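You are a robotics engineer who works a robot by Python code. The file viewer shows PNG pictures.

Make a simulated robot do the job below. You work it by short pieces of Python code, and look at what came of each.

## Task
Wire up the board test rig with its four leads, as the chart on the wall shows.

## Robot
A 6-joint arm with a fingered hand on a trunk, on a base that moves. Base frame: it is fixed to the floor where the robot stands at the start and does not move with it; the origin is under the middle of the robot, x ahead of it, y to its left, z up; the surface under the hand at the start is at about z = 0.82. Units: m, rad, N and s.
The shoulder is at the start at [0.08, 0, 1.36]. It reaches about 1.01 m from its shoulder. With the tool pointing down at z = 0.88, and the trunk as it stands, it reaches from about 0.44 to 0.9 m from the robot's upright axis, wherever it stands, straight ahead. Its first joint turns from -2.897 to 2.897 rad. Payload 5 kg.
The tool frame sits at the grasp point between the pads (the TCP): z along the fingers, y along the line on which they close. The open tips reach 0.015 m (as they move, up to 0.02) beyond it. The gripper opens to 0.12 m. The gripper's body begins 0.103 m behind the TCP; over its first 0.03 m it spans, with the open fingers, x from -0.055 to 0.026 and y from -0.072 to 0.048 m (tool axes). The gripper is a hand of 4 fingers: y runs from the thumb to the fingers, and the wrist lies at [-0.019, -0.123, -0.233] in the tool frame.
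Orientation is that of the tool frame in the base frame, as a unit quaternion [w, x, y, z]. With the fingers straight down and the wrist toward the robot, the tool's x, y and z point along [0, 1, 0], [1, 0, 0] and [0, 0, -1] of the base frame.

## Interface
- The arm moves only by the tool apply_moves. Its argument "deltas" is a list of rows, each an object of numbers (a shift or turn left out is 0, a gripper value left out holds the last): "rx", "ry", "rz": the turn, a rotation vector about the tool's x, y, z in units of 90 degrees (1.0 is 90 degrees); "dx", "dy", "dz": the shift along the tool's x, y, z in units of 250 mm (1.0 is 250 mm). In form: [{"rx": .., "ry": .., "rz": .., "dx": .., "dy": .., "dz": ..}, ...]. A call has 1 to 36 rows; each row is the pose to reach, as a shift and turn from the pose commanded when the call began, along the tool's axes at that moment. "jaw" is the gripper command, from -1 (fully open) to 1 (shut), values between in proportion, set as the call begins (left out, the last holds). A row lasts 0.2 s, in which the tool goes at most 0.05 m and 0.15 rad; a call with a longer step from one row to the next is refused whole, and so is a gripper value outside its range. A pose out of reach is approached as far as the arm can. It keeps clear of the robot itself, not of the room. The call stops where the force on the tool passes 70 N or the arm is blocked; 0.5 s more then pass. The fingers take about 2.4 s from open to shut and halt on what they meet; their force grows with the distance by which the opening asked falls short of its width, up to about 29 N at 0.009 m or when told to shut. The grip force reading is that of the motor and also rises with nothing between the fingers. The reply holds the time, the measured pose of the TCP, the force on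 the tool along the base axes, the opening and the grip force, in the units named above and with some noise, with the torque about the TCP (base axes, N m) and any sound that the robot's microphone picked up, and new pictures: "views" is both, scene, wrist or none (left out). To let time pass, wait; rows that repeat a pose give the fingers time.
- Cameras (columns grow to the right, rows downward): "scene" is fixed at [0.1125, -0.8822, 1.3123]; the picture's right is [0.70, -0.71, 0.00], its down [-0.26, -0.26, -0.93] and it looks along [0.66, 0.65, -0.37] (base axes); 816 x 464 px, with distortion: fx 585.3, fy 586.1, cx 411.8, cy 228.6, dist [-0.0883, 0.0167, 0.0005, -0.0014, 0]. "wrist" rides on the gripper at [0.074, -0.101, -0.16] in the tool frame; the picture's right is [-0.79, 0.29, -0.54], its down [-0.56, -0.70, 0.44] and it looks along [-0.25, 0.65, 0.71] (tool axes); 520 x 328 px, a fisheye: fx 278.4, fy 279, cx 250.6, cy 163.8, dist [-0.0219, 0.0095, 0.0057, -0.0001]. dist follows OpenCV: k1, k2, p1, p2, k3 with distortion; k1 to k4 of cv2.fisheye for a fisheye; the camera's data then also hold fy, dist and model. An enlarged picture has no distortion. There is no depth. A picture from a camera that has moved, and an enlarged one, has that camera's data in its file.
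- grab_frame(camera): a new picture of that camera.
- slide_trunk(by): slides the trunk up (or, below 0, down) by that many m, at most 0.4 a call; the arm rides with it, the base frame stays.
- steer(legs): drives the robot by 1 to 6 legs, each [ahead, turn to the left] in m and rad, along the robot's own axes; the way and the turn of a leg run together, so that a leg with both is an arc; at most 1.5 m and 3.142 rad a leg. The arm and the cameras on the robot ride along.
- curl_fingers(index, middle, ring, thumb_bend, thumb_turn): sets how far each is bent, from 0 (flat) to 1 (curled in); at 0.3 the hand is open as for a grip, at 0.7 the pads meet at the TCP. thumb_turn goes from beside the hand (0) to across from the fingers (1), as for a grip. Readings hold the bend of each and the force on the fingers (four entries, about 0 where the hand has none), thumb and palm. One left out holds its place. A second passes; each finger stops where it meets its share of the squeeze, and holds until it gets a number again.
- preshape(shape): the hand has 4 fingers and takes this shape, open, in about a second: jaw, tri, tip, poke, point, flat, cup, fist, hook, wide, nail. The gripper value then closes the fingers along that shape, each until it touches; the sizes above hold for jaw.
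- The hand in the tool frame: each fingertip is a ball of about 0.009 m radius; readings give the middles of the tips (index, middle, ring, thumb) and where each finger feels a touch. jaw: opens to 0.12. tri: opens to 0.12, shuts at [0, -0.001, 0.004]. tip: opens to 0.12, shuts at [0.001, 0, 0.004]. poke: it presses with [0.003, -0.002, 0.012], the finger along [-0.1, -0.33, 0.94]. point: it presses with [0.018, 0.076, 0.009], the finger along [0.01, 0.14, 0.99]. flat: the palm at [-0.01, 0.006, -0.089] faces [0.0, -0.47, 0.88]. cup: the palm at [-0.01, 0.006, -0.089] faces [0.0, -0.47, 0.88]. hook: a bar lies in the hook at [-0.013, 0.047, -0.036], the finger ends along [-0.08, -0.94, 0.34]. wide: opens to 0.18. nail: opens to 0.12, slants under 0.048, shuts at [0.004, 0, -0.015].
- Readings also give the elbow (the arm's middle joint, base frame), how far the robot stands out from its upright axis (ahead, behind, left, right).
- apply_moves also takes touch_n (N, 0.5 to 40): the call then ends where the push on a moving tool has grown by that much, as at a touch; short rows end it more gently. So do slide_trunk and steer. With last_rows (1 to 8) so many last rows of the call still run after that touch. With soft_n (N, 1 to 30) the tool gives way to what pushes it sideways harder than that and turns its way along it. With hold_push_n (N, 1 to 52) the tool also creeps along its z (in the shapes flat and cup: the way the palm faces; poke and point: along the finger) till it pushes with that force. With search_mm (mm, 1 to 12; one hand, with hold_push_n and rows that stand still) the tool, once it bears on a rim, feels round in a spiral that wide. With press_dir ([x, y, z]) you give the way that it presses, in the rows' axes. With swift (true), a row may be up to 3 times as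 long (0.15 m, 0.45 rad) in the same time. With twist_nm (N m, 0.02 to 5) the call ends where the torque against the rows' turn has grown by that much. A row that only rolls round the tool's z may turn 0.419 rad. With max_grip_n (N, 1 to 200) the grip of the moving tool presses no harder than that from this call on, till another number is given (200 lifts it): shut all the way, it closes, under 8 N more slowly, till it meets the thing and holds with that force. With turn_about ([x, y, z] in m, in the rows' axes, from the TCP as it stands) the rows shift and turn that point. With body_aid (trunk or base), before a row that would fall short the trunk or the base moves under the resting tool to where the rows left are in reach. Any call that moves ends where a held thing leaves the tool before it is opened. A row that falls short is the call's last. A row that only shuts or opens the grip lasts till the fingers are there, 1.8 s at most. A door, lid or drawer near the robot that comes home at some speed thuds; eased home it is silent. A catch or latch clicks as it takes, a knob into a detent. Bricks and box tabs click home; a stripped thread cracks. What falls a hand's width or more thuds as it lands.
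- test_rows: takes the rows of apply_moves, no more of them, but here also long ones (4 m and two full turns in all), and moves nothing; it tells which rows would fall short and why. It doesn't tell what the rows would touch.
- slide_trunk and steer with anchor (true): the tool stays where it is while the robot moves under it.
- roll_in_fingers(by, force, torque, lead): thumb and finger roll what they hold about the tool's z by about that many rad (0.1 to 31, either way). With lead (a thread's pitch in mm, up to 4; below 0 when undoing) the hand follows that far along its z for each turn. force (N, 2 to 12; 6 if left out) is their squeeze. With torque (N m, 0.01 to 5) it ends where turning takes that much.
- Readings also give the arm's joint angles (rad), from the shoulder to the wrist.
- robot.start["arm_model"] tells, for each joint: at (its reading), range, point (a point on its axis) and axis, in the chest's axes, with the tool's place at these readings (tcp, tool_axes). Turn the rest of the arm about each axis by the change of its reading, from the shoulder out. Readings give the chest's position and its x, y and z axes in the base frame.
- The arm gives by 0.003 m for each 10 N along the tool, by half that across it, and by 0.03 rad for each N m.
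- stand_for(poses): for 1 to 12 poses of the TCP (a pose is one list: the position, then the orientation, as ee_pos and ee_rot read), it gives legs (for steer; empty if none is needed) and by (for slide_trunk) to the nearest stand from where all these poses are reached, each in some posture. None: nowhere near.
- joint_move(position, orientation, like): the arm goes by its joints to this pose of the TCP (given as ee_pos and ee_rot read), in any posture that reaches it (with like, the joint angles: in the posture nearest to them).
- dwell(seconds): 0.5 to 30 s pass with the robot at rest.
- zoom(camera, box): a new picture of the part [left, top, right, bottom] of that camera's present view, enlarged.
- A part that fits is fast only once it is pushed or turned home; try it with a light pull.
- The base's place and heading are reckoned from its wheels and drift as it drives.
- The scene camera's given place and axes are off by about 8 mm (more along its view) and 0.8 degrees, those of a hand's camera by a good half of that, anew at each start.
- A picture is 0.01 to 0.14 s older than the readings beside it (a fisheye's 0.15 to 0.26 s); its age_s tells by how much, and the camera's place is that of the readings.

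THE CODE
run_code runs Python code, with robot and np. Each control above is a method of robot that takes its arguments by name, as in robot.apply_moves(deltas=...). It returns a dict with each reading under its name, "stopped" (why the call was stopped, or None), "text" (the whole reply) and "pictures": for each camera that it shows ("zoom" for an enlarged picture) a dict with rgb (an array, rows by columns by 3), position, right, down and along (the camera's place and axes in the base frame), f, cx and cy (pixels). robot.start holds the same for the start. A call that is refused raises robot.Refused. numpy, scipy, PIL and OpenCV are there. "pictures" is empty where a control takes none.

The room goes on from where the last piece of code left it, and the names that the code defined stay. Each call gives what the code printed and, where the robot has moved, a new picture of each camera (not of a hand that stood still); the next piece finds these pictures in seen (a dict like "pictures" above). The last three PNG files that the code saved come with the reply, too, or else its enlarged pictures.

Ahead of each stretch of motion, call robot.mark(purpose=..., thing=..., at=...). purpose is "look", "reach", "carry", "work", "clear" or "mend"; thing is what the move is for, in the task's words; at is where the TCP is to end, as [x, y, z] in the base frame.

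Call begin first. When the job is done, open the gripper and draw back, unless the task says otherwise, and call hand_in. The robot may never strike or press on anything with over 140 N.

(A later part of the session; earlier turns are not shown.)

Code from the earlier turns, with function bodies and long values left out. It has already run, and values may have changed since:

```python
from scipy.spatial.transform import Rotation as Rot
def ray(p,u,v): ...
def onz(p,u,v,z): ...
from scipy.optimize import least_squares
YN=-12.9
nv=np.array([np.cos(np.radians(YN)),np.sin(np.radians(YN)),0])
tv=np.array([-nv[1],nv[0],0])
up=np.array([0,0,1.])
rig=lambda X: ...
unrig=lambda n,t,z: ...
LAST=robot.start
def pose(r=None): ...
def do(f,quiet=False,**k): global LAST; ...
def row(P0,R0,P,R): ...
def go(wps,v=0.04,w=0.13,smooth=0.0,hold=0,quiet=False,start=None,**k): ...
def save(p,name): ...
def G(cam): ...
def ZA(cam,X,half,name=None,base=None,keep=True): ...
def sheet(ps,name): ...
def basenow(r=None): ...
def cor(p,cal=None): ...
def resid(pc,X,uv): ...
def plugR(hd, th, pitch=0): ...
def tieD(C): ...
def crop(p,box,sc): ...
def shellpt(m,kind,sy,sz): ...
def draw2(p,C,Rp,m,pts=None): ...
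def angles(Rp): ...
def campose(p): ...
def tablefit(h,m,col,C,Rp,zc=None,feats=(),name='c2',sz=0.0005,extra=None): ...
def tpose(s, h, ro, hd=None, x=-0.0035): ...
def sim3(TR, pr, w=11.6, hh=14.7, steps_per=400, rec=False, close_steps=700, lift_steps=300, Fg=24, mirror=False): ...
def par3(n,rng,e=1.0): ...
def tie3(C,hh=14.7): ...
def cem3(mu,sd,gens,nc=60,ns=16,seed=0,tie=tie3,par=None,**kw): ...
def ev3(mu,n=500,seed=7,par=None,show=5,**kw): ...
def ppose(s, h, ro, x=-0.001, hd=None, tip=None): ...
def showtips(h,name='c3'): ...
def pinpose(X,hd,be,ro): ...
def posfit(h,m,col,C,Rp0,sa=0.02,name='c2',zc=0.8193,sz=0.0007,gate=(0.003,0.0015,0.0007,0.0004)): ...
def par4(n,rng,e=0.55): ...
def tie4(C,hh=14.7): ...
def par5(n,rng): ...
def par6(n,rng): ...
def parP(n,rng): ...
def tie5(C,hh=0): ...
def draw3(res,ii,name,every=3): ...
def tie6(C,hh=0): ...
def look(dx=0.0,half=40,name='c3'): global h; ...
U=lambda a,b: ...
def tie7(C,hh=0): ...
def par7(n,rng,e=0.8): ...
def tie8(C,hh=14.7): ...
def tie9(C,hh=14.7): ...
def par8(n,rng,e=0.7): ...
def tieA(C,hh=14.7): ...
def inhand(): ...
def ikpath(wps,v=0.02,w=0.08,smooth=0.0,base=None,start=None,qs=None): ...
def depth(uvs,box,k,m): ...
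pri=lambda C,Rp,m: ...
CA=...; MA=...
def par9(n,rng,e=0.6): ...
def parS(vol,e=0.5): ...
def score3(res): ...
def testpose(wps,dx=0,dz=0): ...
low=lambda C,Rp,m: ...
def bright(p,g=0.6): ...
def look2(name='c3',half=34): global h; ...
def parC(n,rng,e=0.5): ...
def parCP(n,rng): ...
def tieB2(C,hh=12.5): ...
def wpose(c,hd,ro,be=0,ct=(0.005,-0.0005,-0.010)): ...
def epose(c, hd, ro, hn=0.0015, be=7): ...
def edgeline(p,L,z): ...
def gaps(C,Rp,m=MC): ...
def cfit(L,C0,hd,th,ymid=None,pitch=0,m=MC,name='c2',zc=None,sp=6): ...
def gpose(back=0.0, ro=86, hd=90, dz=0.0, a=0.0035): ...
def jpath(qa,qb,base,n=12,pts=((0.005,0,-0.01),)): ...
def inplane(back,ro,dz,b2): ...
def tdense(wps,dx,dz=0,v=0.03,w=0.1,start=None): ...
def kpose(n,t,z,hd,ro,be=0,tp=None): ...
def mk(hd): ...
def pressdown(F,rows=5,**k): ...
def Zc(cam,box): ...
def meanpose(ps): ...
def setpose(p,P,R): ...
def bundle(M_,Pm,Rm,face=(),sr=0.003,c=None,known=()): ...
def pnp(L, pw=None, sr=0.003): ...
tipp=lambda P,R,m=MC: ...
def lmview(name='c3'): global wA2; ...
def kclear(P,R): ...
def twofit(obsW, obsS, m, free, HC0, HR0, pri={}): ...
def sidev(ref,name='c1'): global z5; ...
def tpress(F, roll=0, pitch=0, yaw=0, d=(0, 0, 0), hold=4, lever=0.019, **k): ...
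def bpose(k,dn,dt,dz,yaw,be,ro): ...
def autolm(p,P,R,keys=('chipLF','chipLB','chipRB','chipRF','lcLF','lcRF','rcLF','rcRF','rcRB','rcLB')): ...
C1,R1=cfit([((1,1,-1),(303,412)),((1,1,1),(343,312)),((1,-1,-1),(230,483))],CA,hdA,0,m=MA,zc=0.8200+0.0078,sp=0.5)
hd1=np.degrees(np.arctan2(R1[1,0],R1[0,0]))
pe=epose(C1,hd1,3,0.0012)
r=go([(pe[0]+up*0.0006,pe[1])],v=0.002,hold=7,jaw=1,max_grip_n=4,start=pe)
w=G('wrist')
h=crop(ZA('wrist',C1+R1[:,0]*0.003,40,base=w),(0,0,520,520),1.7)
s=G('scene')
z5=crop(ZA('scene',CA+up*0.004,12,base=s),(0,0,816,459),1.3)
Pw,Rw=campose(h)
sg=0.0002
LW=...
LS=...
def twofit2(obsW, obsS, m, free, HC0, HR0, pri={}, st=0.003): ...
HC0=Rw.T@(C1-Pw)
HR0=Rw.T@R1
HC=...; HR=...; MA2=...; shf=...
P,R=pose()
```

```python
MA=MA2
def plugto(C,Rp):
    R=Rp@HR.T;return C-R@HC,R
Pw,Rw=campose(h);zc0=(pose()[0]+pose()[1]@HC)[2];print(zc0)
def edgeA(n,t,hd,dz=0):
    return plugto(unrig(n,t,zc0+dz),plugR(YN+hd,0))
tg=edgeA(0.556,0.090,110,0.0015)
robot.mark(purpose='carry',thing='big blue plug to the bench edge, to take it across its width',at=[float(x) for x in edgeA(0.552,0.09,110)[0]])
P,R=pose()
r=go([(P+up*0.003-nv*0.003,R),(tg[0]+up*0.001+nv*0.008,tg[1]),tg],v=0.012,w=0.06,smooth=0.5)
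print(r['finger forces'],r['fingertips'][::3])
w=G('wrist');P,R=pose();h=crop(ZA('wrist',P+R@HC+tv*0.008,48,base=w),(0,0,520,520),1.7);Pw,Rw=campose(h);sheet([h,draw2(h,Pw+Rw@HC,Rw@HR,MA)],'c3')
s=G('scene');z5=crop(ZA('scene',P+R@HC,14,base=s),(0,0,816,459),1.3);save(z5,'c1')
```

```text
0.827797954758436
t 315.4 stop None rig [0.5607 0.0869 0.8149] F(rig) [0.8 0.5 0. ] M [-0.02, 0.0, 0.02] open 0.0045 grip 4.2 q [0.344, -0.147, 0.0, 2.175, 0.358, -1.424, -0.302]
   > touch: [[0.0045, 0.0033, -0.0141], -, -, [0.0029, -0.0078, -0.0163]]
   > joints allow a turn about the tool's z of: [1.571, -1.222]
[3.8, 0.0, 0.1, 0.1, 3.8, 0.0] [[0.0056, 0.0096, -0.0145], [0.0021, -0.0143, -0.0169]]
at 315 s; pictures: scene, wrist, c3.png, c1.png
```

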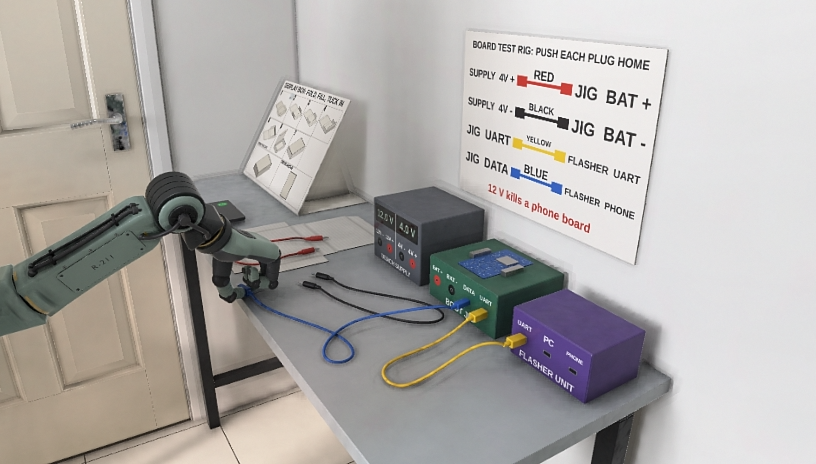

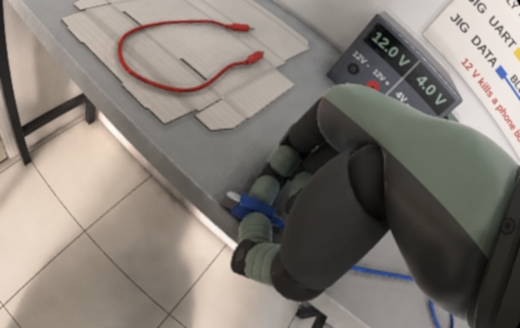

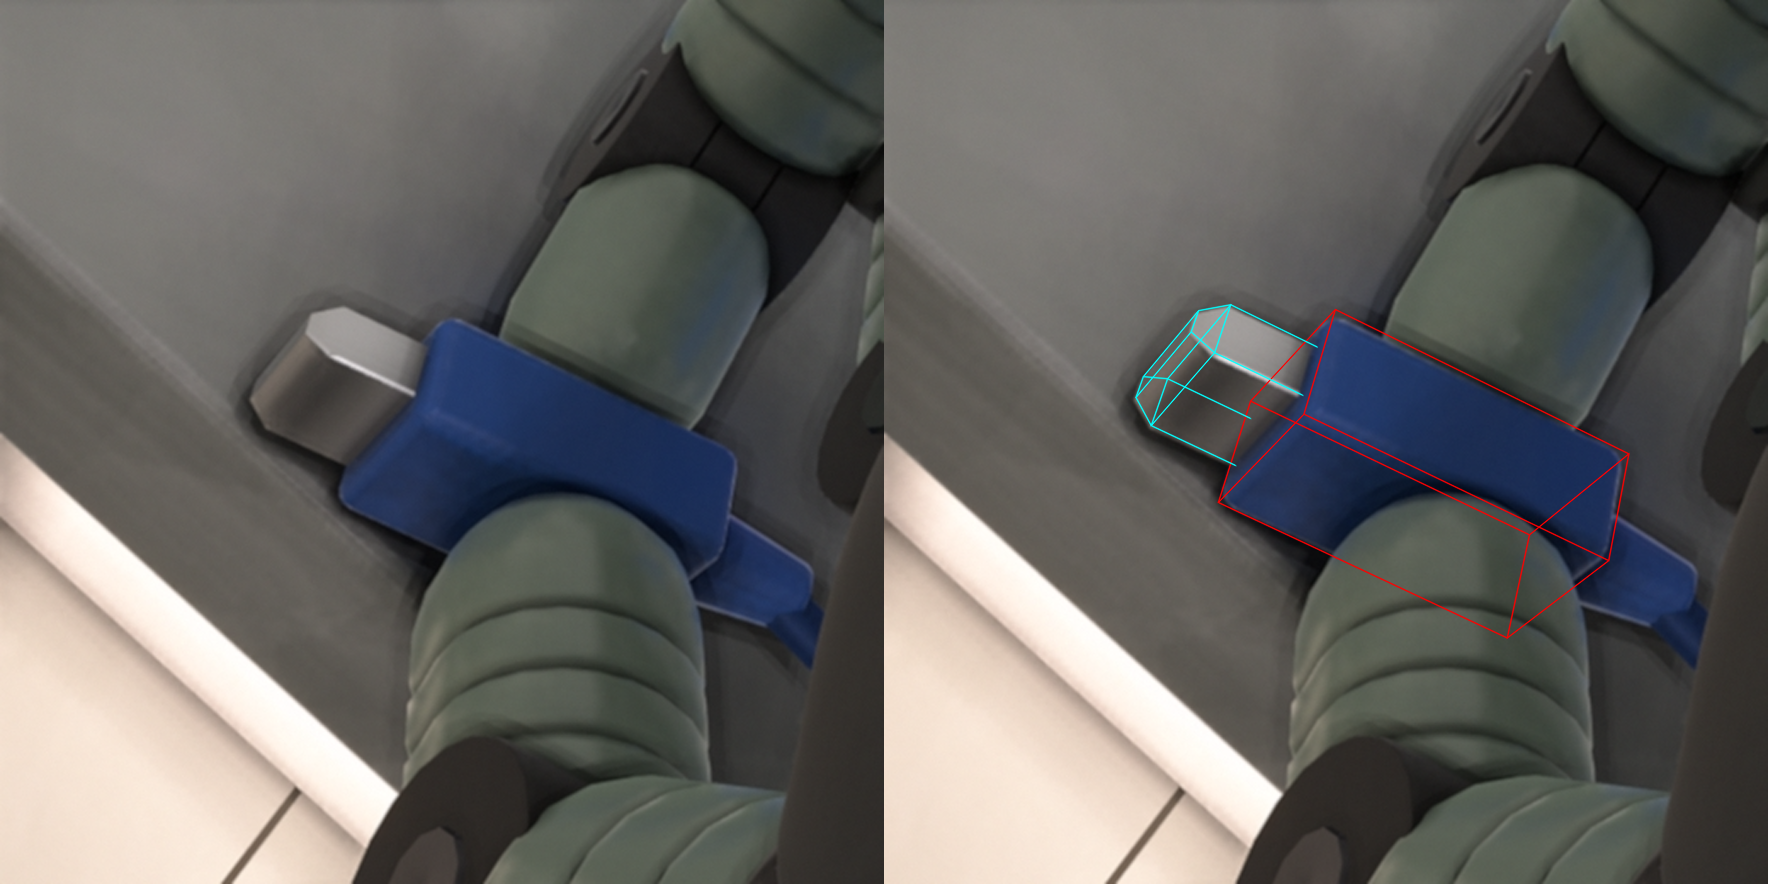

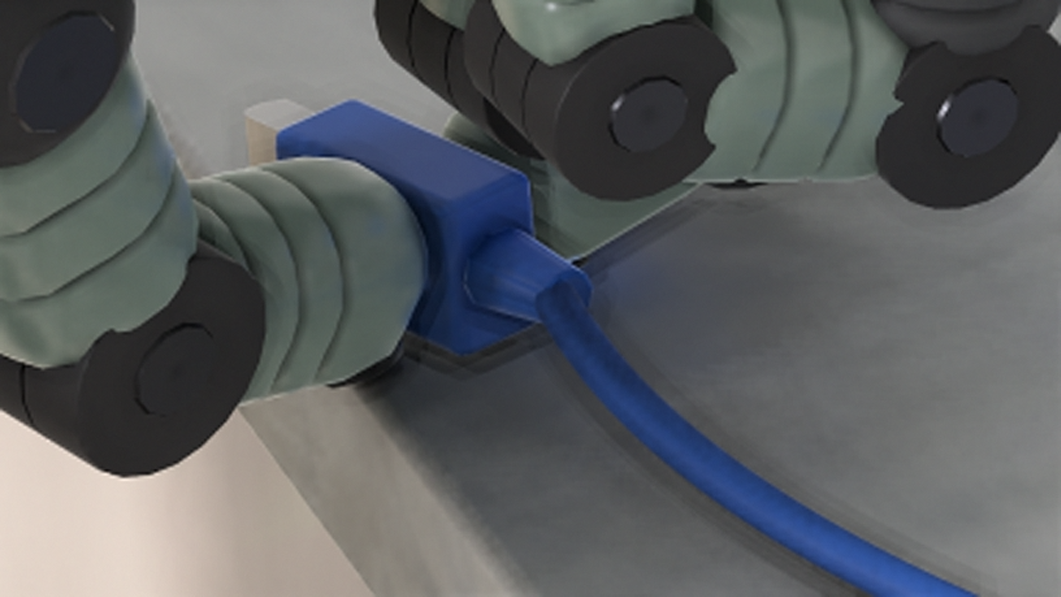

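```python
print('tg',rig(tg[0]),'plug (pic pose)',rig(Pw+Rw@HC),angles(Rw@HR),'plug (last)',rig(P+R@HC))
edgeline(h,[(2,203),(150,330),(300,465)],0.8200)
edgeline(h,[(2,228),(150,358),(300,492)],0.8180)
edgeline(h,[(2,436),(200,615),(398,792)],0.795)
edgeline(z5,[(375,395),(460,490),(545,590)],0.8200)
edgeline(z5,[(345,398),(430,492),(515,590)],0.8180)
edgeline(z5,[(243,410),(310,503),(372,592)],0.795)
o=resid
c_=P+R@HC;Rp=R@HR
for sg_,uv in [((-1,1,-1),(455,203)),((-1,-1,-1),(460,352)),((1,1,-1),(278,132)),((1,1,1),(352,101)),((-1,1,1),(527,177))]:
    X=c_+Rp@(np.array(sg_)*(np.array([MA['L'],MA['W'],MA['H']])/2-0.0004));print(sg_,(resid(cor(z5),X,uv)*1000).round(1),(rig(onz(cor(z5),*uv,X[2])-X)*1000).round(1))
```

```text
tg [0.5591 0.0867 0.8154] plug (pic pose) [0.558  0.0891 0.8306] yaw(rig) 109.7 pitch -0.2 left side up 89.7 plug (last) [0.5575 0.0902 0.8287]
[[0.5509 0.1341 0.82  ]
 [0.5514 0.1189 0.82  ]
 [0.5515 0.1033 0.82  ]]
[[0.5505 0.133  0.818 ]
 [0.5508 0.1175 0.818 ]
 [0.551  0.1018 0.818 ]]
[[0.5503 0.1235 0.795 ]
 [0.5504 0.1009 0.795 ]
 [0.5506 0.0785 0.795 ]]
[[0.55   0.0727 0.82  ]
 [0.551  0.0513 0.82  ]
 [0.5516 0.0297 0.82  ]]
[[0.5484 0.0773 0.818 ]
 [0.5495 0.056  0.818 ]
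 [0.5503 0.0346 0.818 ]]
[[0.5505 0.1229 0.795 ]
 [0.5504 0.1016 0.795 ]
 [0.5501 0.082  0.795 ]]
(-1, 1, -1) [-2.7 -0.5] [ 2.1 -2.5  0. ]
(-1, -1, -1) [-1.7 -1. ] [ 0.9 -2.8  0. ]
(1, 1, -1) [-1.9 -1.1] [ 1.  -3.2  0. ]
(1, 1, 1) [-1.5 -1.3] [ 0.5 -3.6  0. ]
(-1, 1, 1) [-2.2 -1.3] [ 1.1 -3.9  0. ]
at 315 s; pictures: none, as the robot has not moved
```

```python
tg2=(tg[0]-nv*0.0048,tg[1])
r=go([tg2,(tg2[0]-up*0.004,tg2[1])],v=0.0025,touch_n=1.0,start=None)
print(r['finger forces'],r['fingertips'][::3])
w=G('wrist');P,R=pose();h=crop(ZA('wrist',P+R@HC+tv*0.008,48,base=w),(0,0,520,520),1.7);Pw,Rw=campose(h);sheet([h,draw2(h,Pw+Rw@HC,Rw@HR,MA)],'c3')
s=G('scene');z5=crop(ZA('scene',P+R@HC,14,base=s),(0,0,816,459),1.3);save(z5,'c1')
print('plug (pic pose)',rig(Pw+Rw@HC),angles(Rw@HR),'plug (last)',rig(P+R@HC))
```

```text
t 317.2 stop stopped in row 6: the force on the tool changed by as much as was asked; the commanded pose now lies on the row's line, as far along as the tool got rig [0.5535 0.0855 0.8131] F(rig) [-0.4  0.1  0.1] M [0.02, 0.0, -0.02] open 0.0053 grip 3.9 q [0.347, -0.155, 0.0, 2.182, 0.36, -1.438, -0.307]
   > touch: [[0.0044, 0.0029, -0.0138], -, -, [0.0033, -0.0067, -0.0153]]
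   > joints allow a turn about the tool's z of: [1.571, -1.222]
   > stopped in row 6: the force on the tool changed by as much as was asked; the commanded pose now lies on the row's line, as far along as the tool got
[3.8, 0.0, 0.0, 0.0, 4.0, 0.1] [[0.0051, 0.0101, -0.0149], [0.0021, -0.0143, -0.0169]]
plug (pic pose) [0.5509 0.09   0.828 ] yaw(rig) 110.2 pitch -0.0 left side up 89.6 plug (last) [0.5504 0.0889 0.827 ]
at 317 s; pictures: scene, wrist, c3.png, c1.png
```

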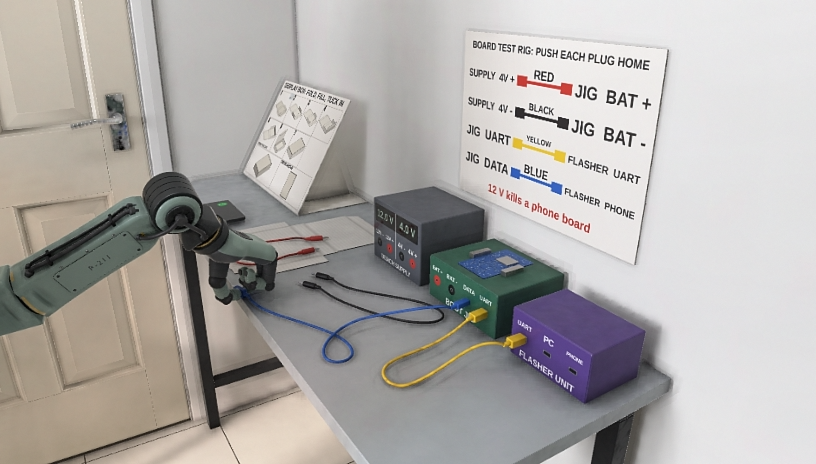

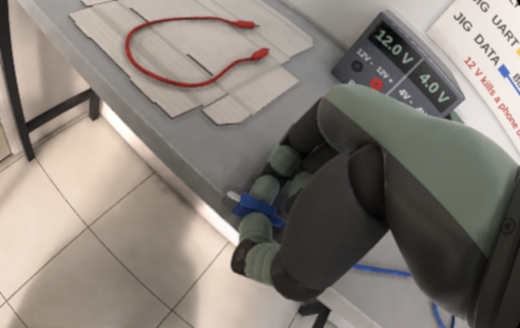

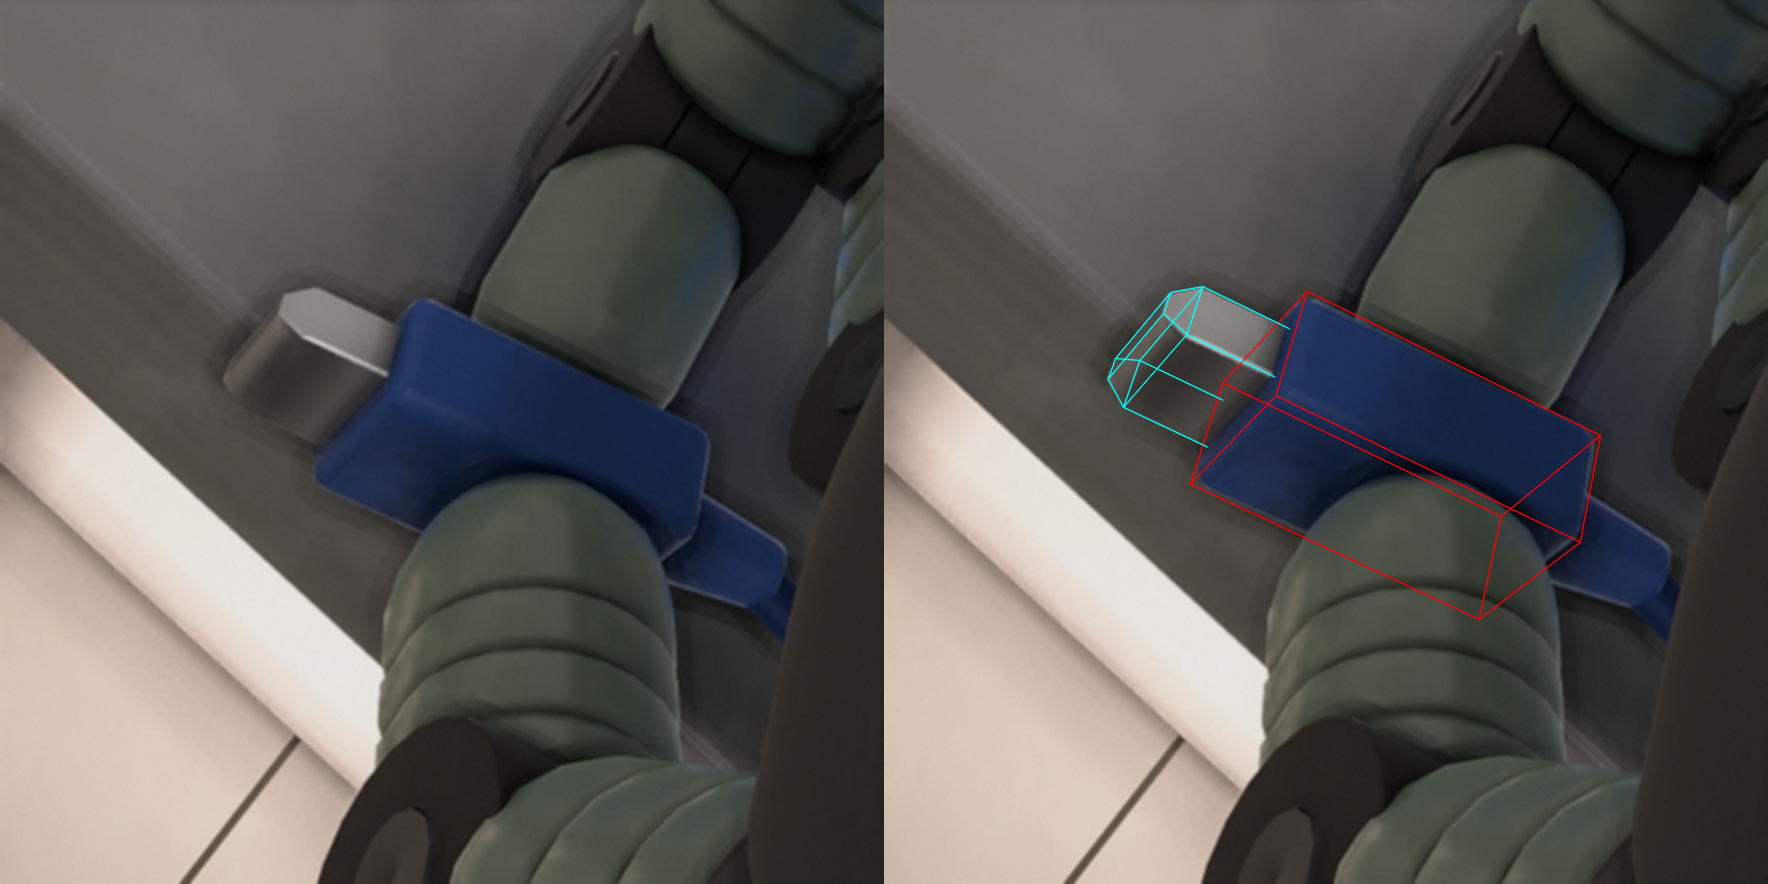

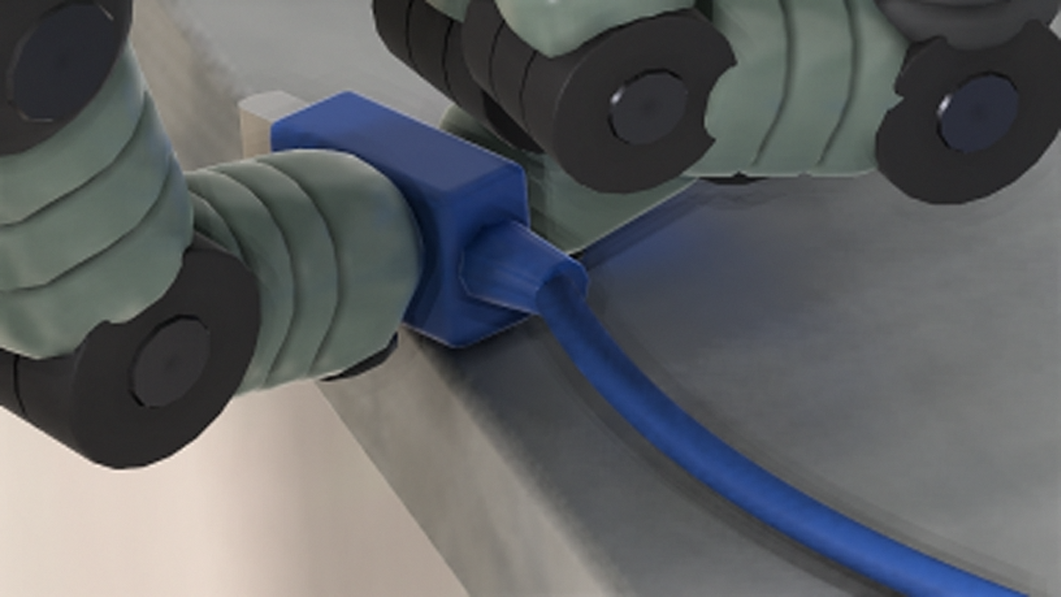

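```python
cw=Pw+Rw@HC;zb=cw[2]-MA['W']/2
print(rig(cw),zb)
edgeline(h,[(2,92),(120,192),(235,292)],zb)
edgeline(h,[(2,322),(200,498),(380,664)],zb-0.025)
c_=P+R@HC;Rp=R@HR
zs=0.8200+MA['W']/2
for sg_,uv in [((-1,1,-1),(451,195)),((-1,-1,-1),(456,345)),((1,1,-1),(273,123)),((1,1,1),(347,93)),((-1,1,1),(522,168))]:
    d_=Rp@(np.array(sg_)*(np.array([MA['L'],MA['W'],MA['H']])/2-0.0004));print(sg_,rig(onz(cor(z5),*uv,zs+d_[2])-d_))
edgeline(z5,[(470,395),(545,490),(625,590)],0.8200)
edgeline(z5,[(318,383),(392,490),(465,592)],0.795)
```

```text
[0.5509 0.09   0.828 ] 0.8201591528009224
[[0.5497 0.1386 0.8202]
 [0.5502 0.1264 0.8202]
 [0.5506 0.1144 0.8202]]
[[0.5496 0.1283 0.7952]
 [0.55   0.1055 0.7952]
 [0.5501 0.0846 0.7952]]
(-1, 1, -1) [0.5525 0.0871 0.8278]
(-1, -1, -1) [0.5514 0.0867 0.8278]
(1, 1, -1) [0.5514 0.0864 0.8278]
(1, 1, 1) [0.5509 0.0859 0.8278]
(-1, 1, 1) [0.5514 0.0861 0.8278]
[[0.5498 0.0644 0.82  ]
 [0.5501 0.0437 0.82  ]
 [0.5504 0.0225 0.82  ]]
[[0.5504 0.1204 0.795 ]
 [0.5501 0.0962 0.795 ]
 [0.5499 0.0738 0.795 ]]
at 317 s; pictures: none, as the robot has not moved
```

```python
r=do(robot.apply_moves,deltas=[row(P,R,P+nv*0.0009,R)]*2)
r=do(robot.apply_moves,deltas=[{}]*4,jaw=0.80)
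print(r['finger forces'],r['fingertips'][::3])
w=G('wrist');P,R=pose();h=crop(ZA('wrist',P+R@HC+tv*0.008,48,base=w),(0,0,520,520),1.7);Pw,Rw=campose(h);sheet([h,draw2(h,Pw+Rw@HC,Rw@HR,MA)],'c3')
s=G('scene');z5=crop(ZA('scene',P+R@HC,14,base=s),(0,0,816,459),1.3);save(z5,'c1')
print('plug (pic pose)',rig(Pw+Rw@HC),angles(Rw@HR),'plug (last)',rig(P+R@HC))
```

```text
t 317.6 stop None rig [0.5536 0.0855 0.8131] F(rig) [0.1 0.1 0.9] M [0.01, 0.02, -0.03] open 0.0053 grip 3.7 q [0.347, -0.155, 0.0, 2.182, 0.36, -1.438, -0.307]
   > touch: [[0.0039, 0.0028, -0.0143], -, -, [0.0027, -0.007, -0.016]]
   > joints allow a turn about the tool's z of: [1.571, -1.222]
t 319.4 stop None rig [0.5537 0.0856 0.8129] F(rig) [ 0.1 -0.2  0.4] M [-0.02, 0.01, 0.03] open 0.0123 grip 0.0 q [0.346, -0.155, 0.0, 2.182, 0.36, -1.438, -0.307]
   > mean force: [0.07, 0.05, 0.12]
   > joints allow a turn about the tool's z of: [1.571, -1.222]
[0.0, 0.1, 0.1, 0.1, 0.0, 0.0] [[0.0054, 0.0158, -0.0138], [0.0027, -0.0173, -0.0178]]
plug (pic pose) [0.5511 0.09   0.8279] yaw(rig) 110.2 pitch -0.0 left side up 89.6 plug (last) [0.5506 0.089  0.8268]
at 319 s; pictures: scene, wrist, c3.png, c1.png
```

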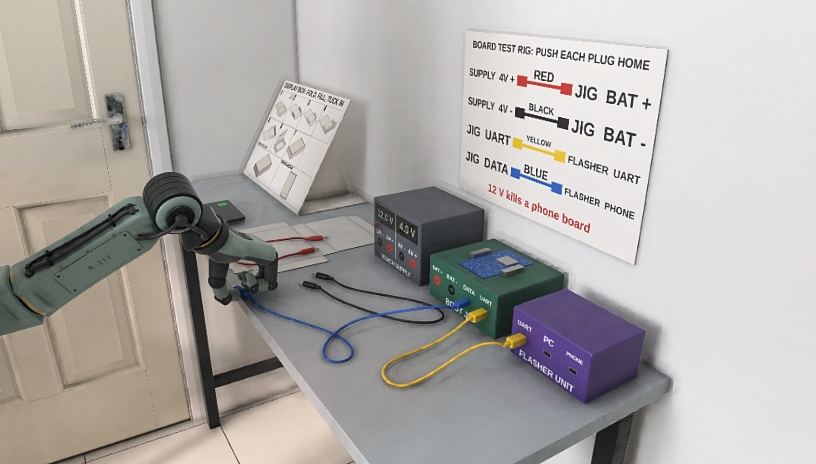

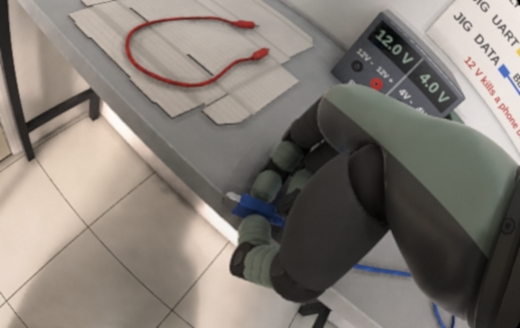

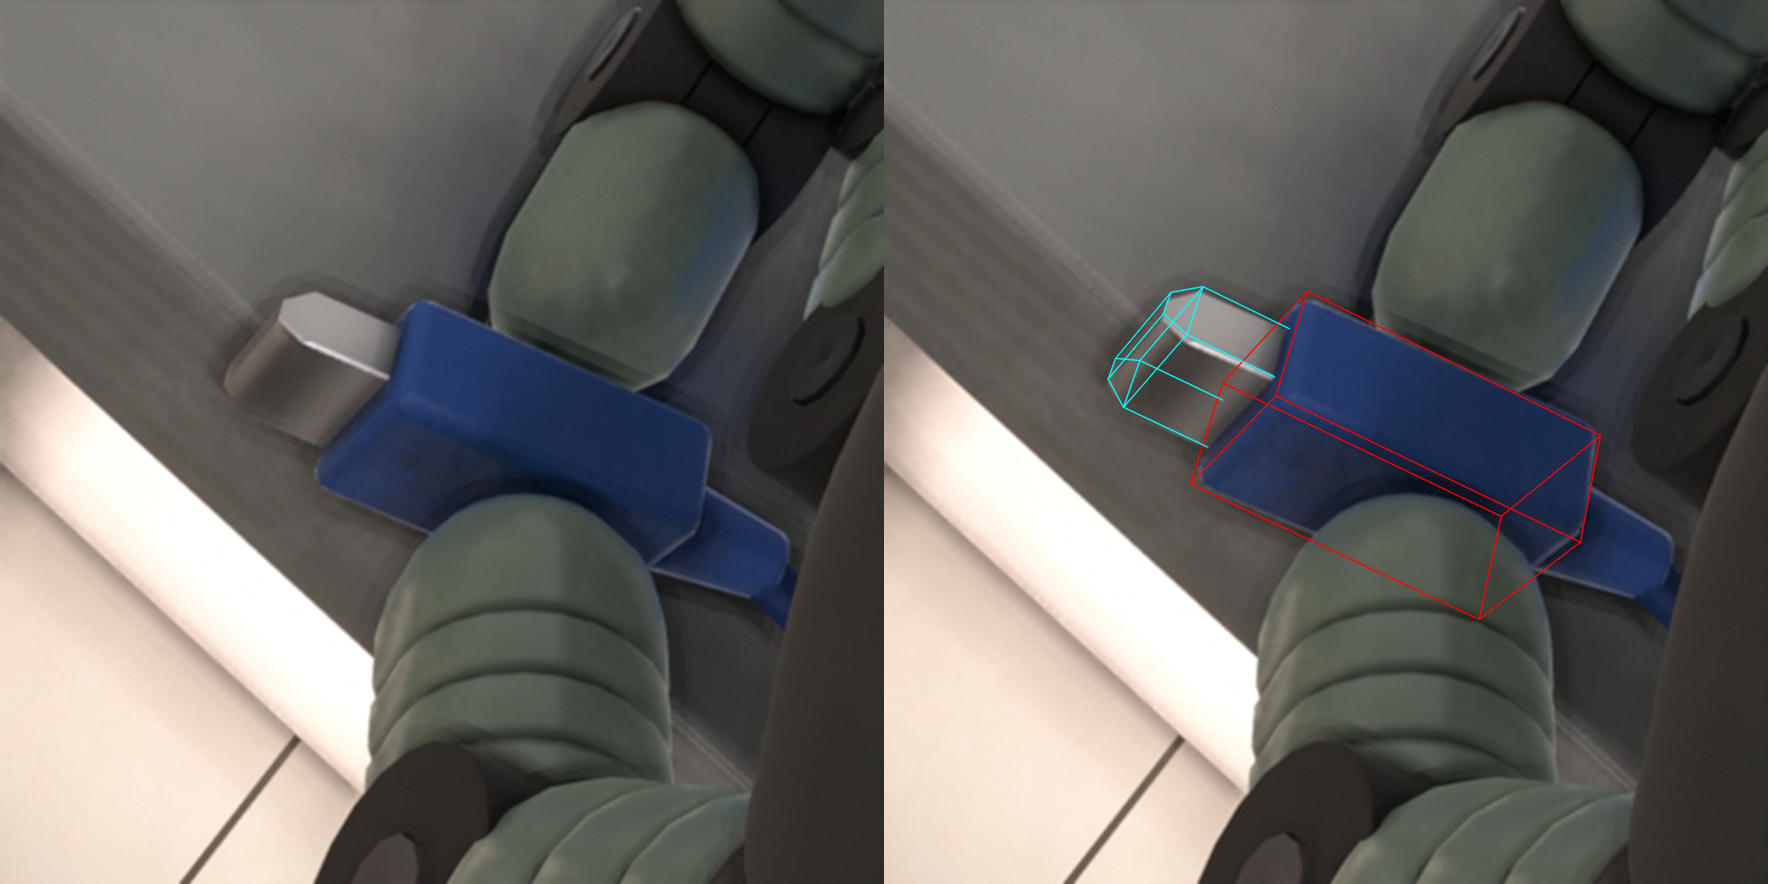

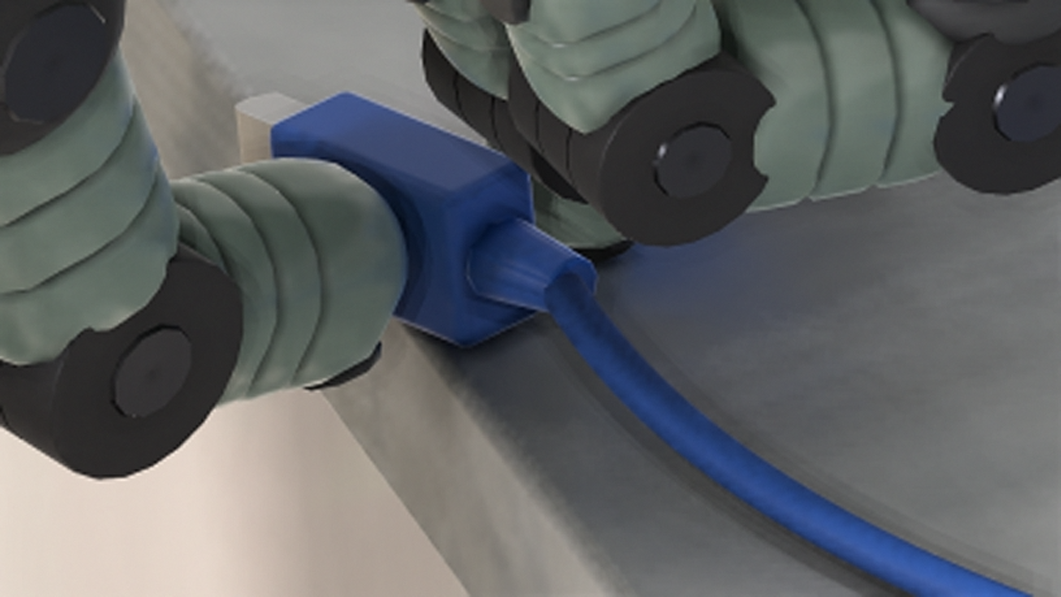

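```python
import linecache
C9,R9=cfit([((1,1,-1),(398,402)),((1,1,1),(424,302)),((1,-1,-1),(317,479)),((-1,1,1),(710,430))],Pw+Rw@HC,YN+110,0,zc=0.8280,m=MA,sp=1)
ZB=C9[2]-MA['W']/2
X=edgeline(h,[(2,92),(120,192),(235,292)],ZB-0.0003)
X2=edgeline(h,[(2,322),(200,498),(380,664)],ZB-0.025)
print('inside',(rig(C9)[0]-X[:,0].mean())*1000)
NE=X2[:,0].mean();CE=C9.copy();RE=R9.copy();print(NE,rig(CE))
b=basenow();dx=-0.105-b[0];b2=(b[0]+dx,b[1],b[2],b[3]);hp=inplane(0.045,50,0.01,b2);print(hp,dx)
P,R=pose()
for hd in hp+np.array([-0.6,0,0.6]):
    print(round(hd,1),tdense([(P+up*0.03,R),(P+up*0.03+[dx,0,0],R),gpose(0.055,35,hd,0.018),gpose(0.042,68,hd,0.005),gpose(0.028)],dx,v=0.04,w=0.12))
print(rig(gpose(0)[0]),rig(gpose(0.055,35,hp,0.018)[0]))
```

```text
rig [0.5515 0.0901 0.828 ] yaw(rig) 112.7 th 1.8 pitch 0.2 rms 0.09 in tool [  5.9  -1.1 -13.4]
[[0.5499 0.1386 0.8199]
 [0.5505 0.1264 0.8199]
 [0.5509 0.1144 0.8199]]
[[0.5496 0.1283 0.7952]
 [0.5501 0.1055 0.7952]
 [0.5501 0.0846 0.7952]]
inside 1.0578471978907045
0.5499648057995651 [0.5515 0.0901 0.828 ]
97.61086603969952 -0.1789
97.0 (24, 'every row is in reach')
97.6 (24, 'every row is in reach')
98.2 (24, "would fall short: row 19, 20, 21, 22, 23, 24 (row 19: the arm can't take that pose from this posture; short by 0.004 m and 0.14 rad; another posture of the arm reaches the last pose; with body_aid the robot looks for a place from which the rows are in reach)")
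[0.5585 0.0858 0.8275] [0.5081 0.0871 0.8362]
at 319 s; pictures: scene, wrist, c2.png
```

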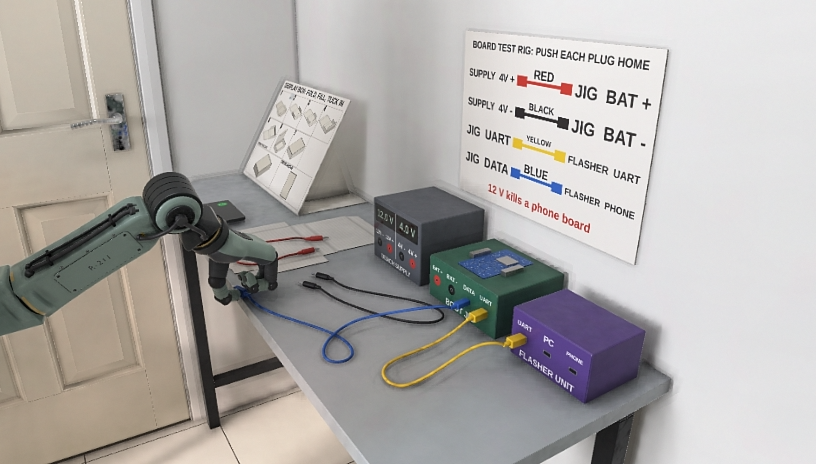

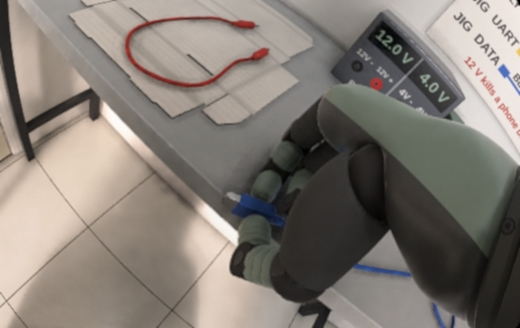

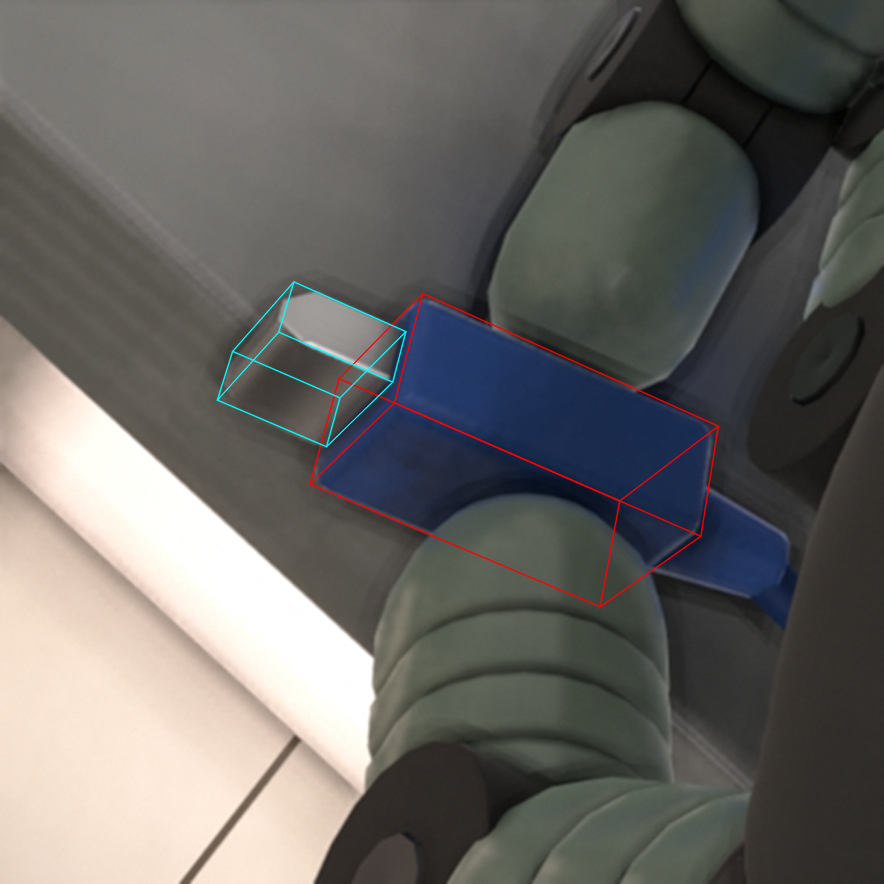

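```python
P,R=pose()
robot.mark(purpose='reach',thing='big blue plug, flat grip at the bench edge',at=[float(x) for x in gpose(0.0,a=0.0045)[0]])
r=go([(P+up*0.012-nv*0.0005,R),(P+up*0.032-nv*0.006,R)],v=0.008,jaw=0.585)
s=G('scene');zs=ZA('scene',CE,22,base=s);save(zs,'c1')
r=do(robot.steer,legs=[[-0.179,0]],anchor=True)
print(basenow())
s=G('scene');zs2=ZA('scene',CE,22,base=s);save(zs2,'c2')
```

```text
t 320.9 stop None rig [0.5479 0.0857 0.8459] F(rig) [ 1.3 -0.2  0.1] M [0.02, 0.0, 0.04] open 0.025 grip 0.1 q [0.346, -0.138, 0.0, 2.267, 0.356, -1.532, -0.271]
   > joints allow a turn about the tool's z of: [1.396, -1.047]
t 325.0 stop None rig [0.546  0.0852 0.8456] F(rig) [-0.   0.1  0.5] M [-0.01, -0.03, -0.03] open 0.025 grip 0.0 q [0.216, 0.265, 0.0, 1.78, 0.283, -1.421, -0.188]
(-0.1065, 0.0013, np.float64(0.001299999267667409), 1.3315)
at 325 s; pictures: scene, wrist, c1.png, c2.png
```

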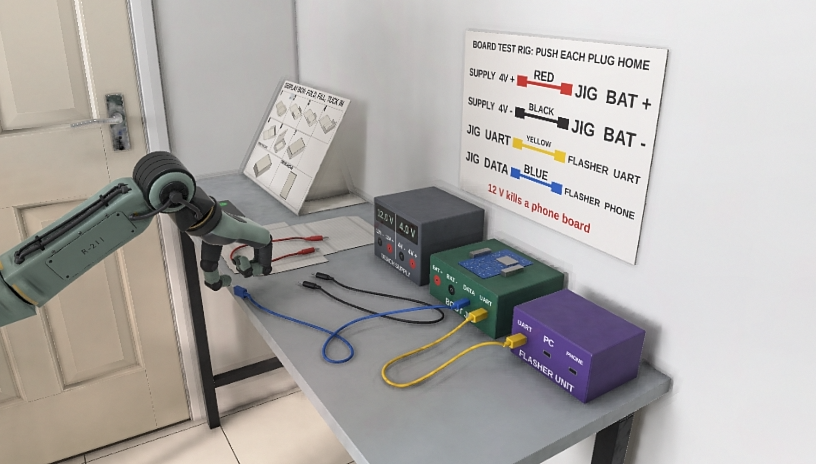

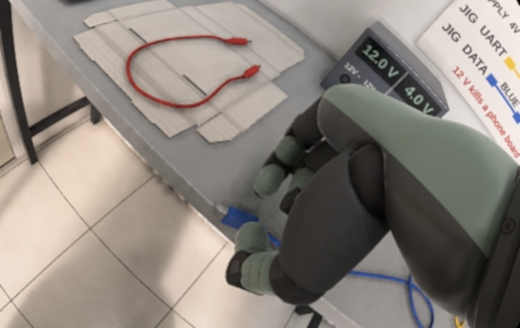

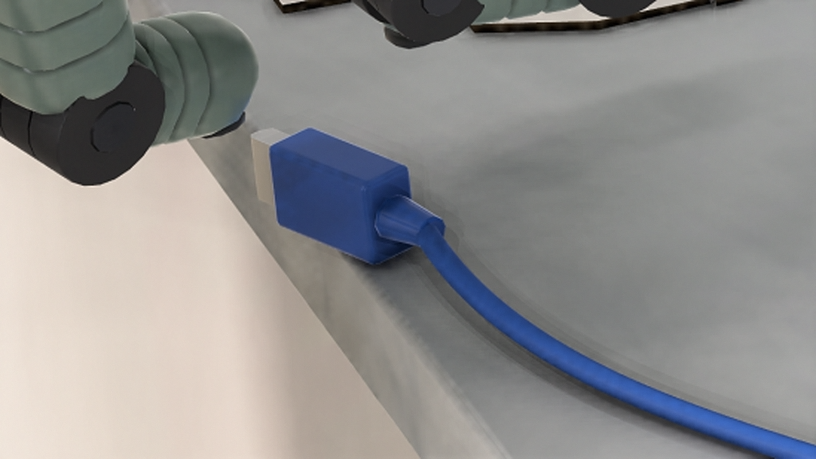

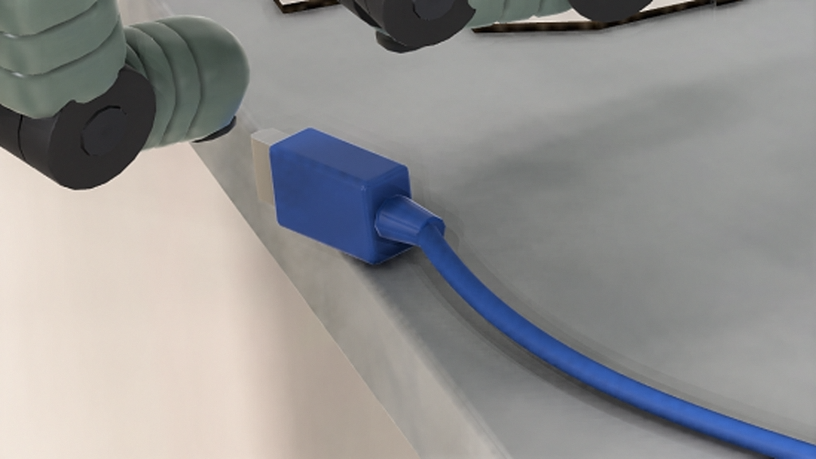

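```python
w=G('wrist');h=crop(ZA('wrist',CE+tv*0.008,40,base=w),(0,0,520,520),1.7);sheet([h,draw2(h,CE,RE,MA)],'c3')
b2=basenow();hp=inplane(0.045,50,0.01,b2);print(hp)
good=[]
for hd in hp+np.array([-1.2,-0.9,-0.6,-0.3,0,0.3,0.6,0.9]):
    n_,t_=tdense([gpose(0.055,35,hd,0.018),gpose(0.042,68,hd,0.005),gpose(0.028),gpose(0.014)],0,w=0.12);print(round(hd,1),n_,t_[:60])
    if 'every' in t_: good.append(hd)
```

```text
97.64705332750141
96.4 15 would fall short: row 9, 10, 11, 12, 13, 14, 15 (row 9: the 
96.7 15 would fall short: row 9, 10, 11, 12, 13, 14, 15 (row 9: the 
97.0 15 would fall short: row 9, 10, 11, 12, 13, 14, 15 (row 9: the 
97.3 15 every row is in reach
97.6 15 every row is in reach
97.9 15 would fall short: row 9 (row 9: the arm can't take that pose
98.2 15 would fall short: row 9 (row 9: the arm can't take that pose
98.5 15 would fall short: row 9, 10, 11, 12, 13, 14, 15 (row 9: the
at 325 s; pictures: scene, wrist, c3.png
```

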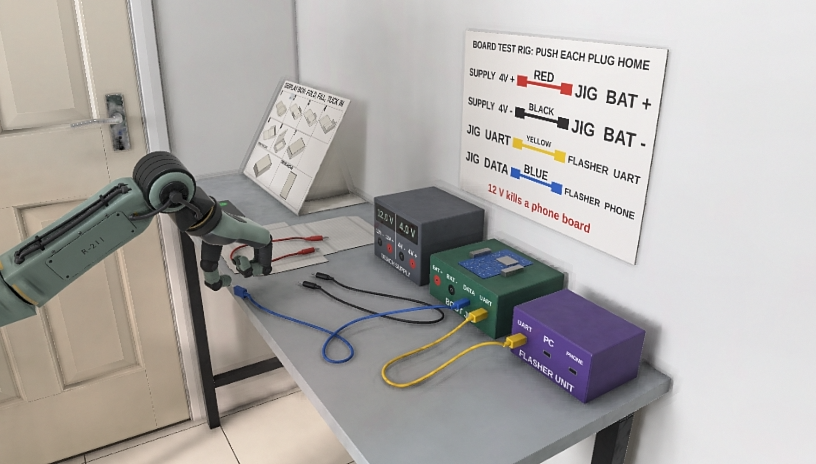

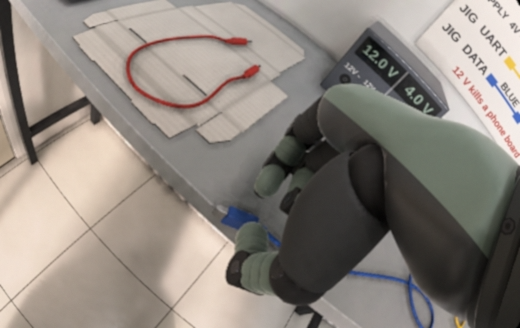

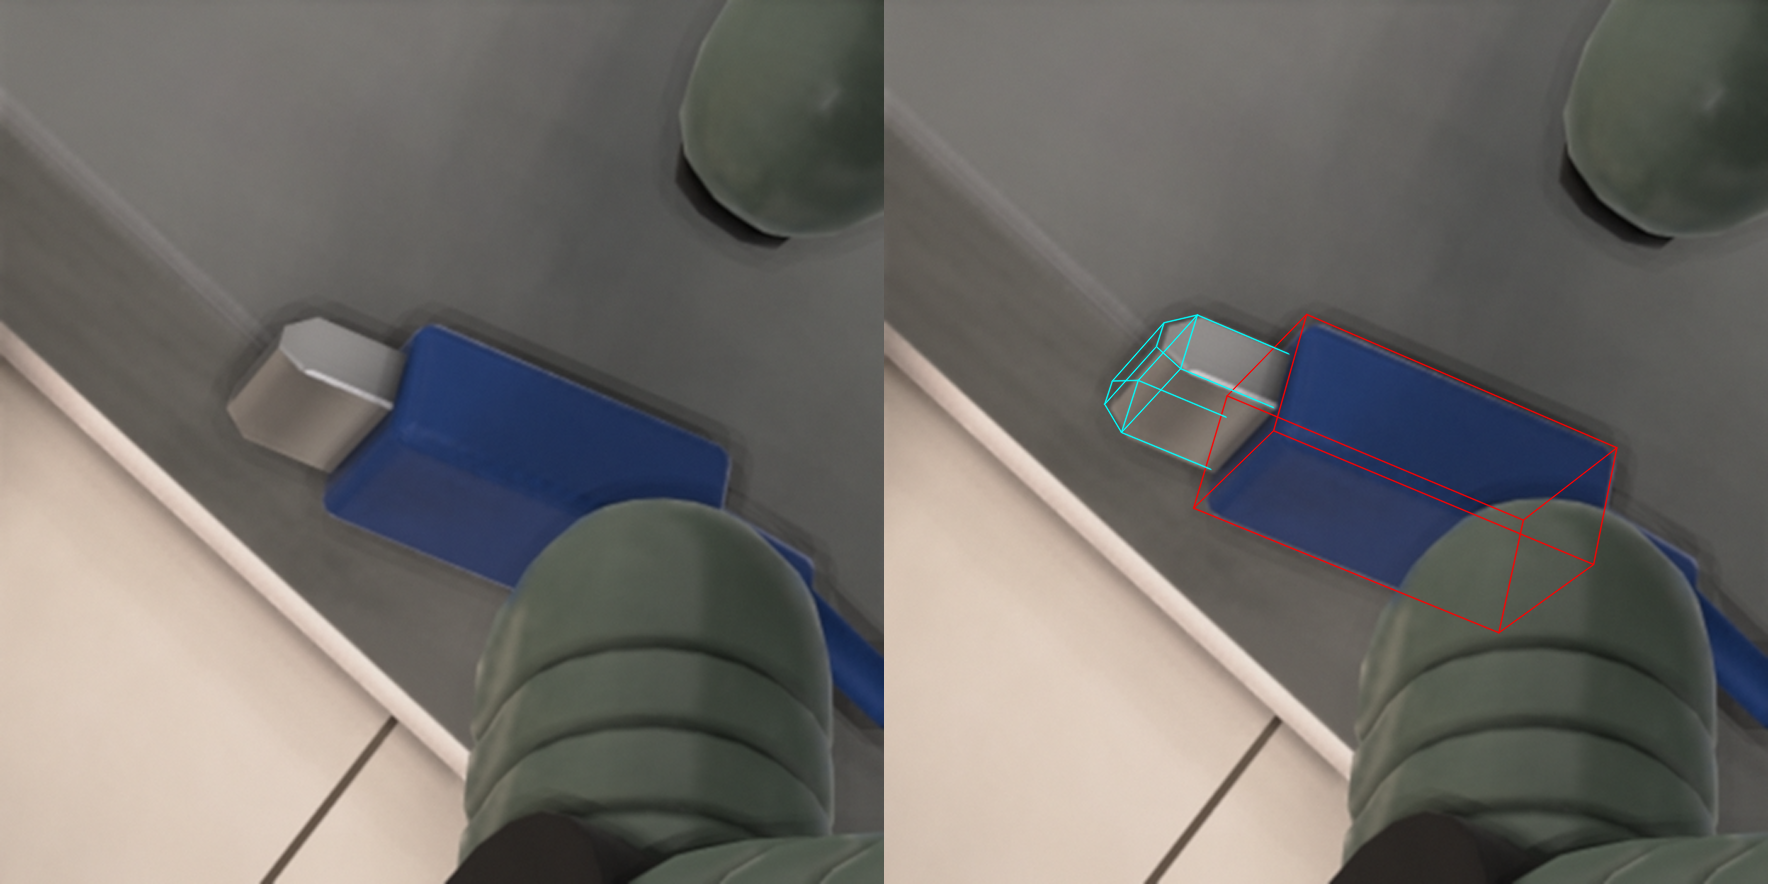

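```python
hd=float(np.median(good));w1=[gpose(0.055,35,hd,0.018),gpose(0.042,68,hd,0.005),gpose(0.028),gpose(0.014)]
r=go(w1,v=0.03,w=0.12,hold=2);cur=w1[-1]
h=crop(ZA('wrist',CE,36),(0,0,520,520),1.7);sheet([bright(h,0.5),draw2(h,CE,RE,MA)],'c3')
s=G('scene');zs=ZA('scene',CE-nv*0.012,26,base=s);save(crop(zs,(0,0,816,459),1.4),'c1')
print(LAST['fingertips'],rig(cur[0]),rig(campose(h)[0]))
```

```text
t 328.6 stop None rig [0.5449 0.0857 0.8287] F(rig) [ 0.6 -0.2  0. ] M [-0.01, 0.02, -0.02] open 0.025 grip 0.0 q [0.014, 0.063, 0.0, 0.976, 0.195, 1.122, -0.204]
   > mean force: [0.77, 0.05, -0.68]
   > joints allow a turn about the tool's z of: [3.142, -2.618]
[[0.0034, 0.0221, -0.0149], [-0.0108, -0.0037, -0.0547], [-0.0331, -0.0093, -0.0656], [0.0024, -0.0221, -0.0165]] [0.5445 0.0858 0.8275] [0.5457 0.0849 0.8284]
at 329 s; pictures: scene, wrist, c3.png, c1.png
```

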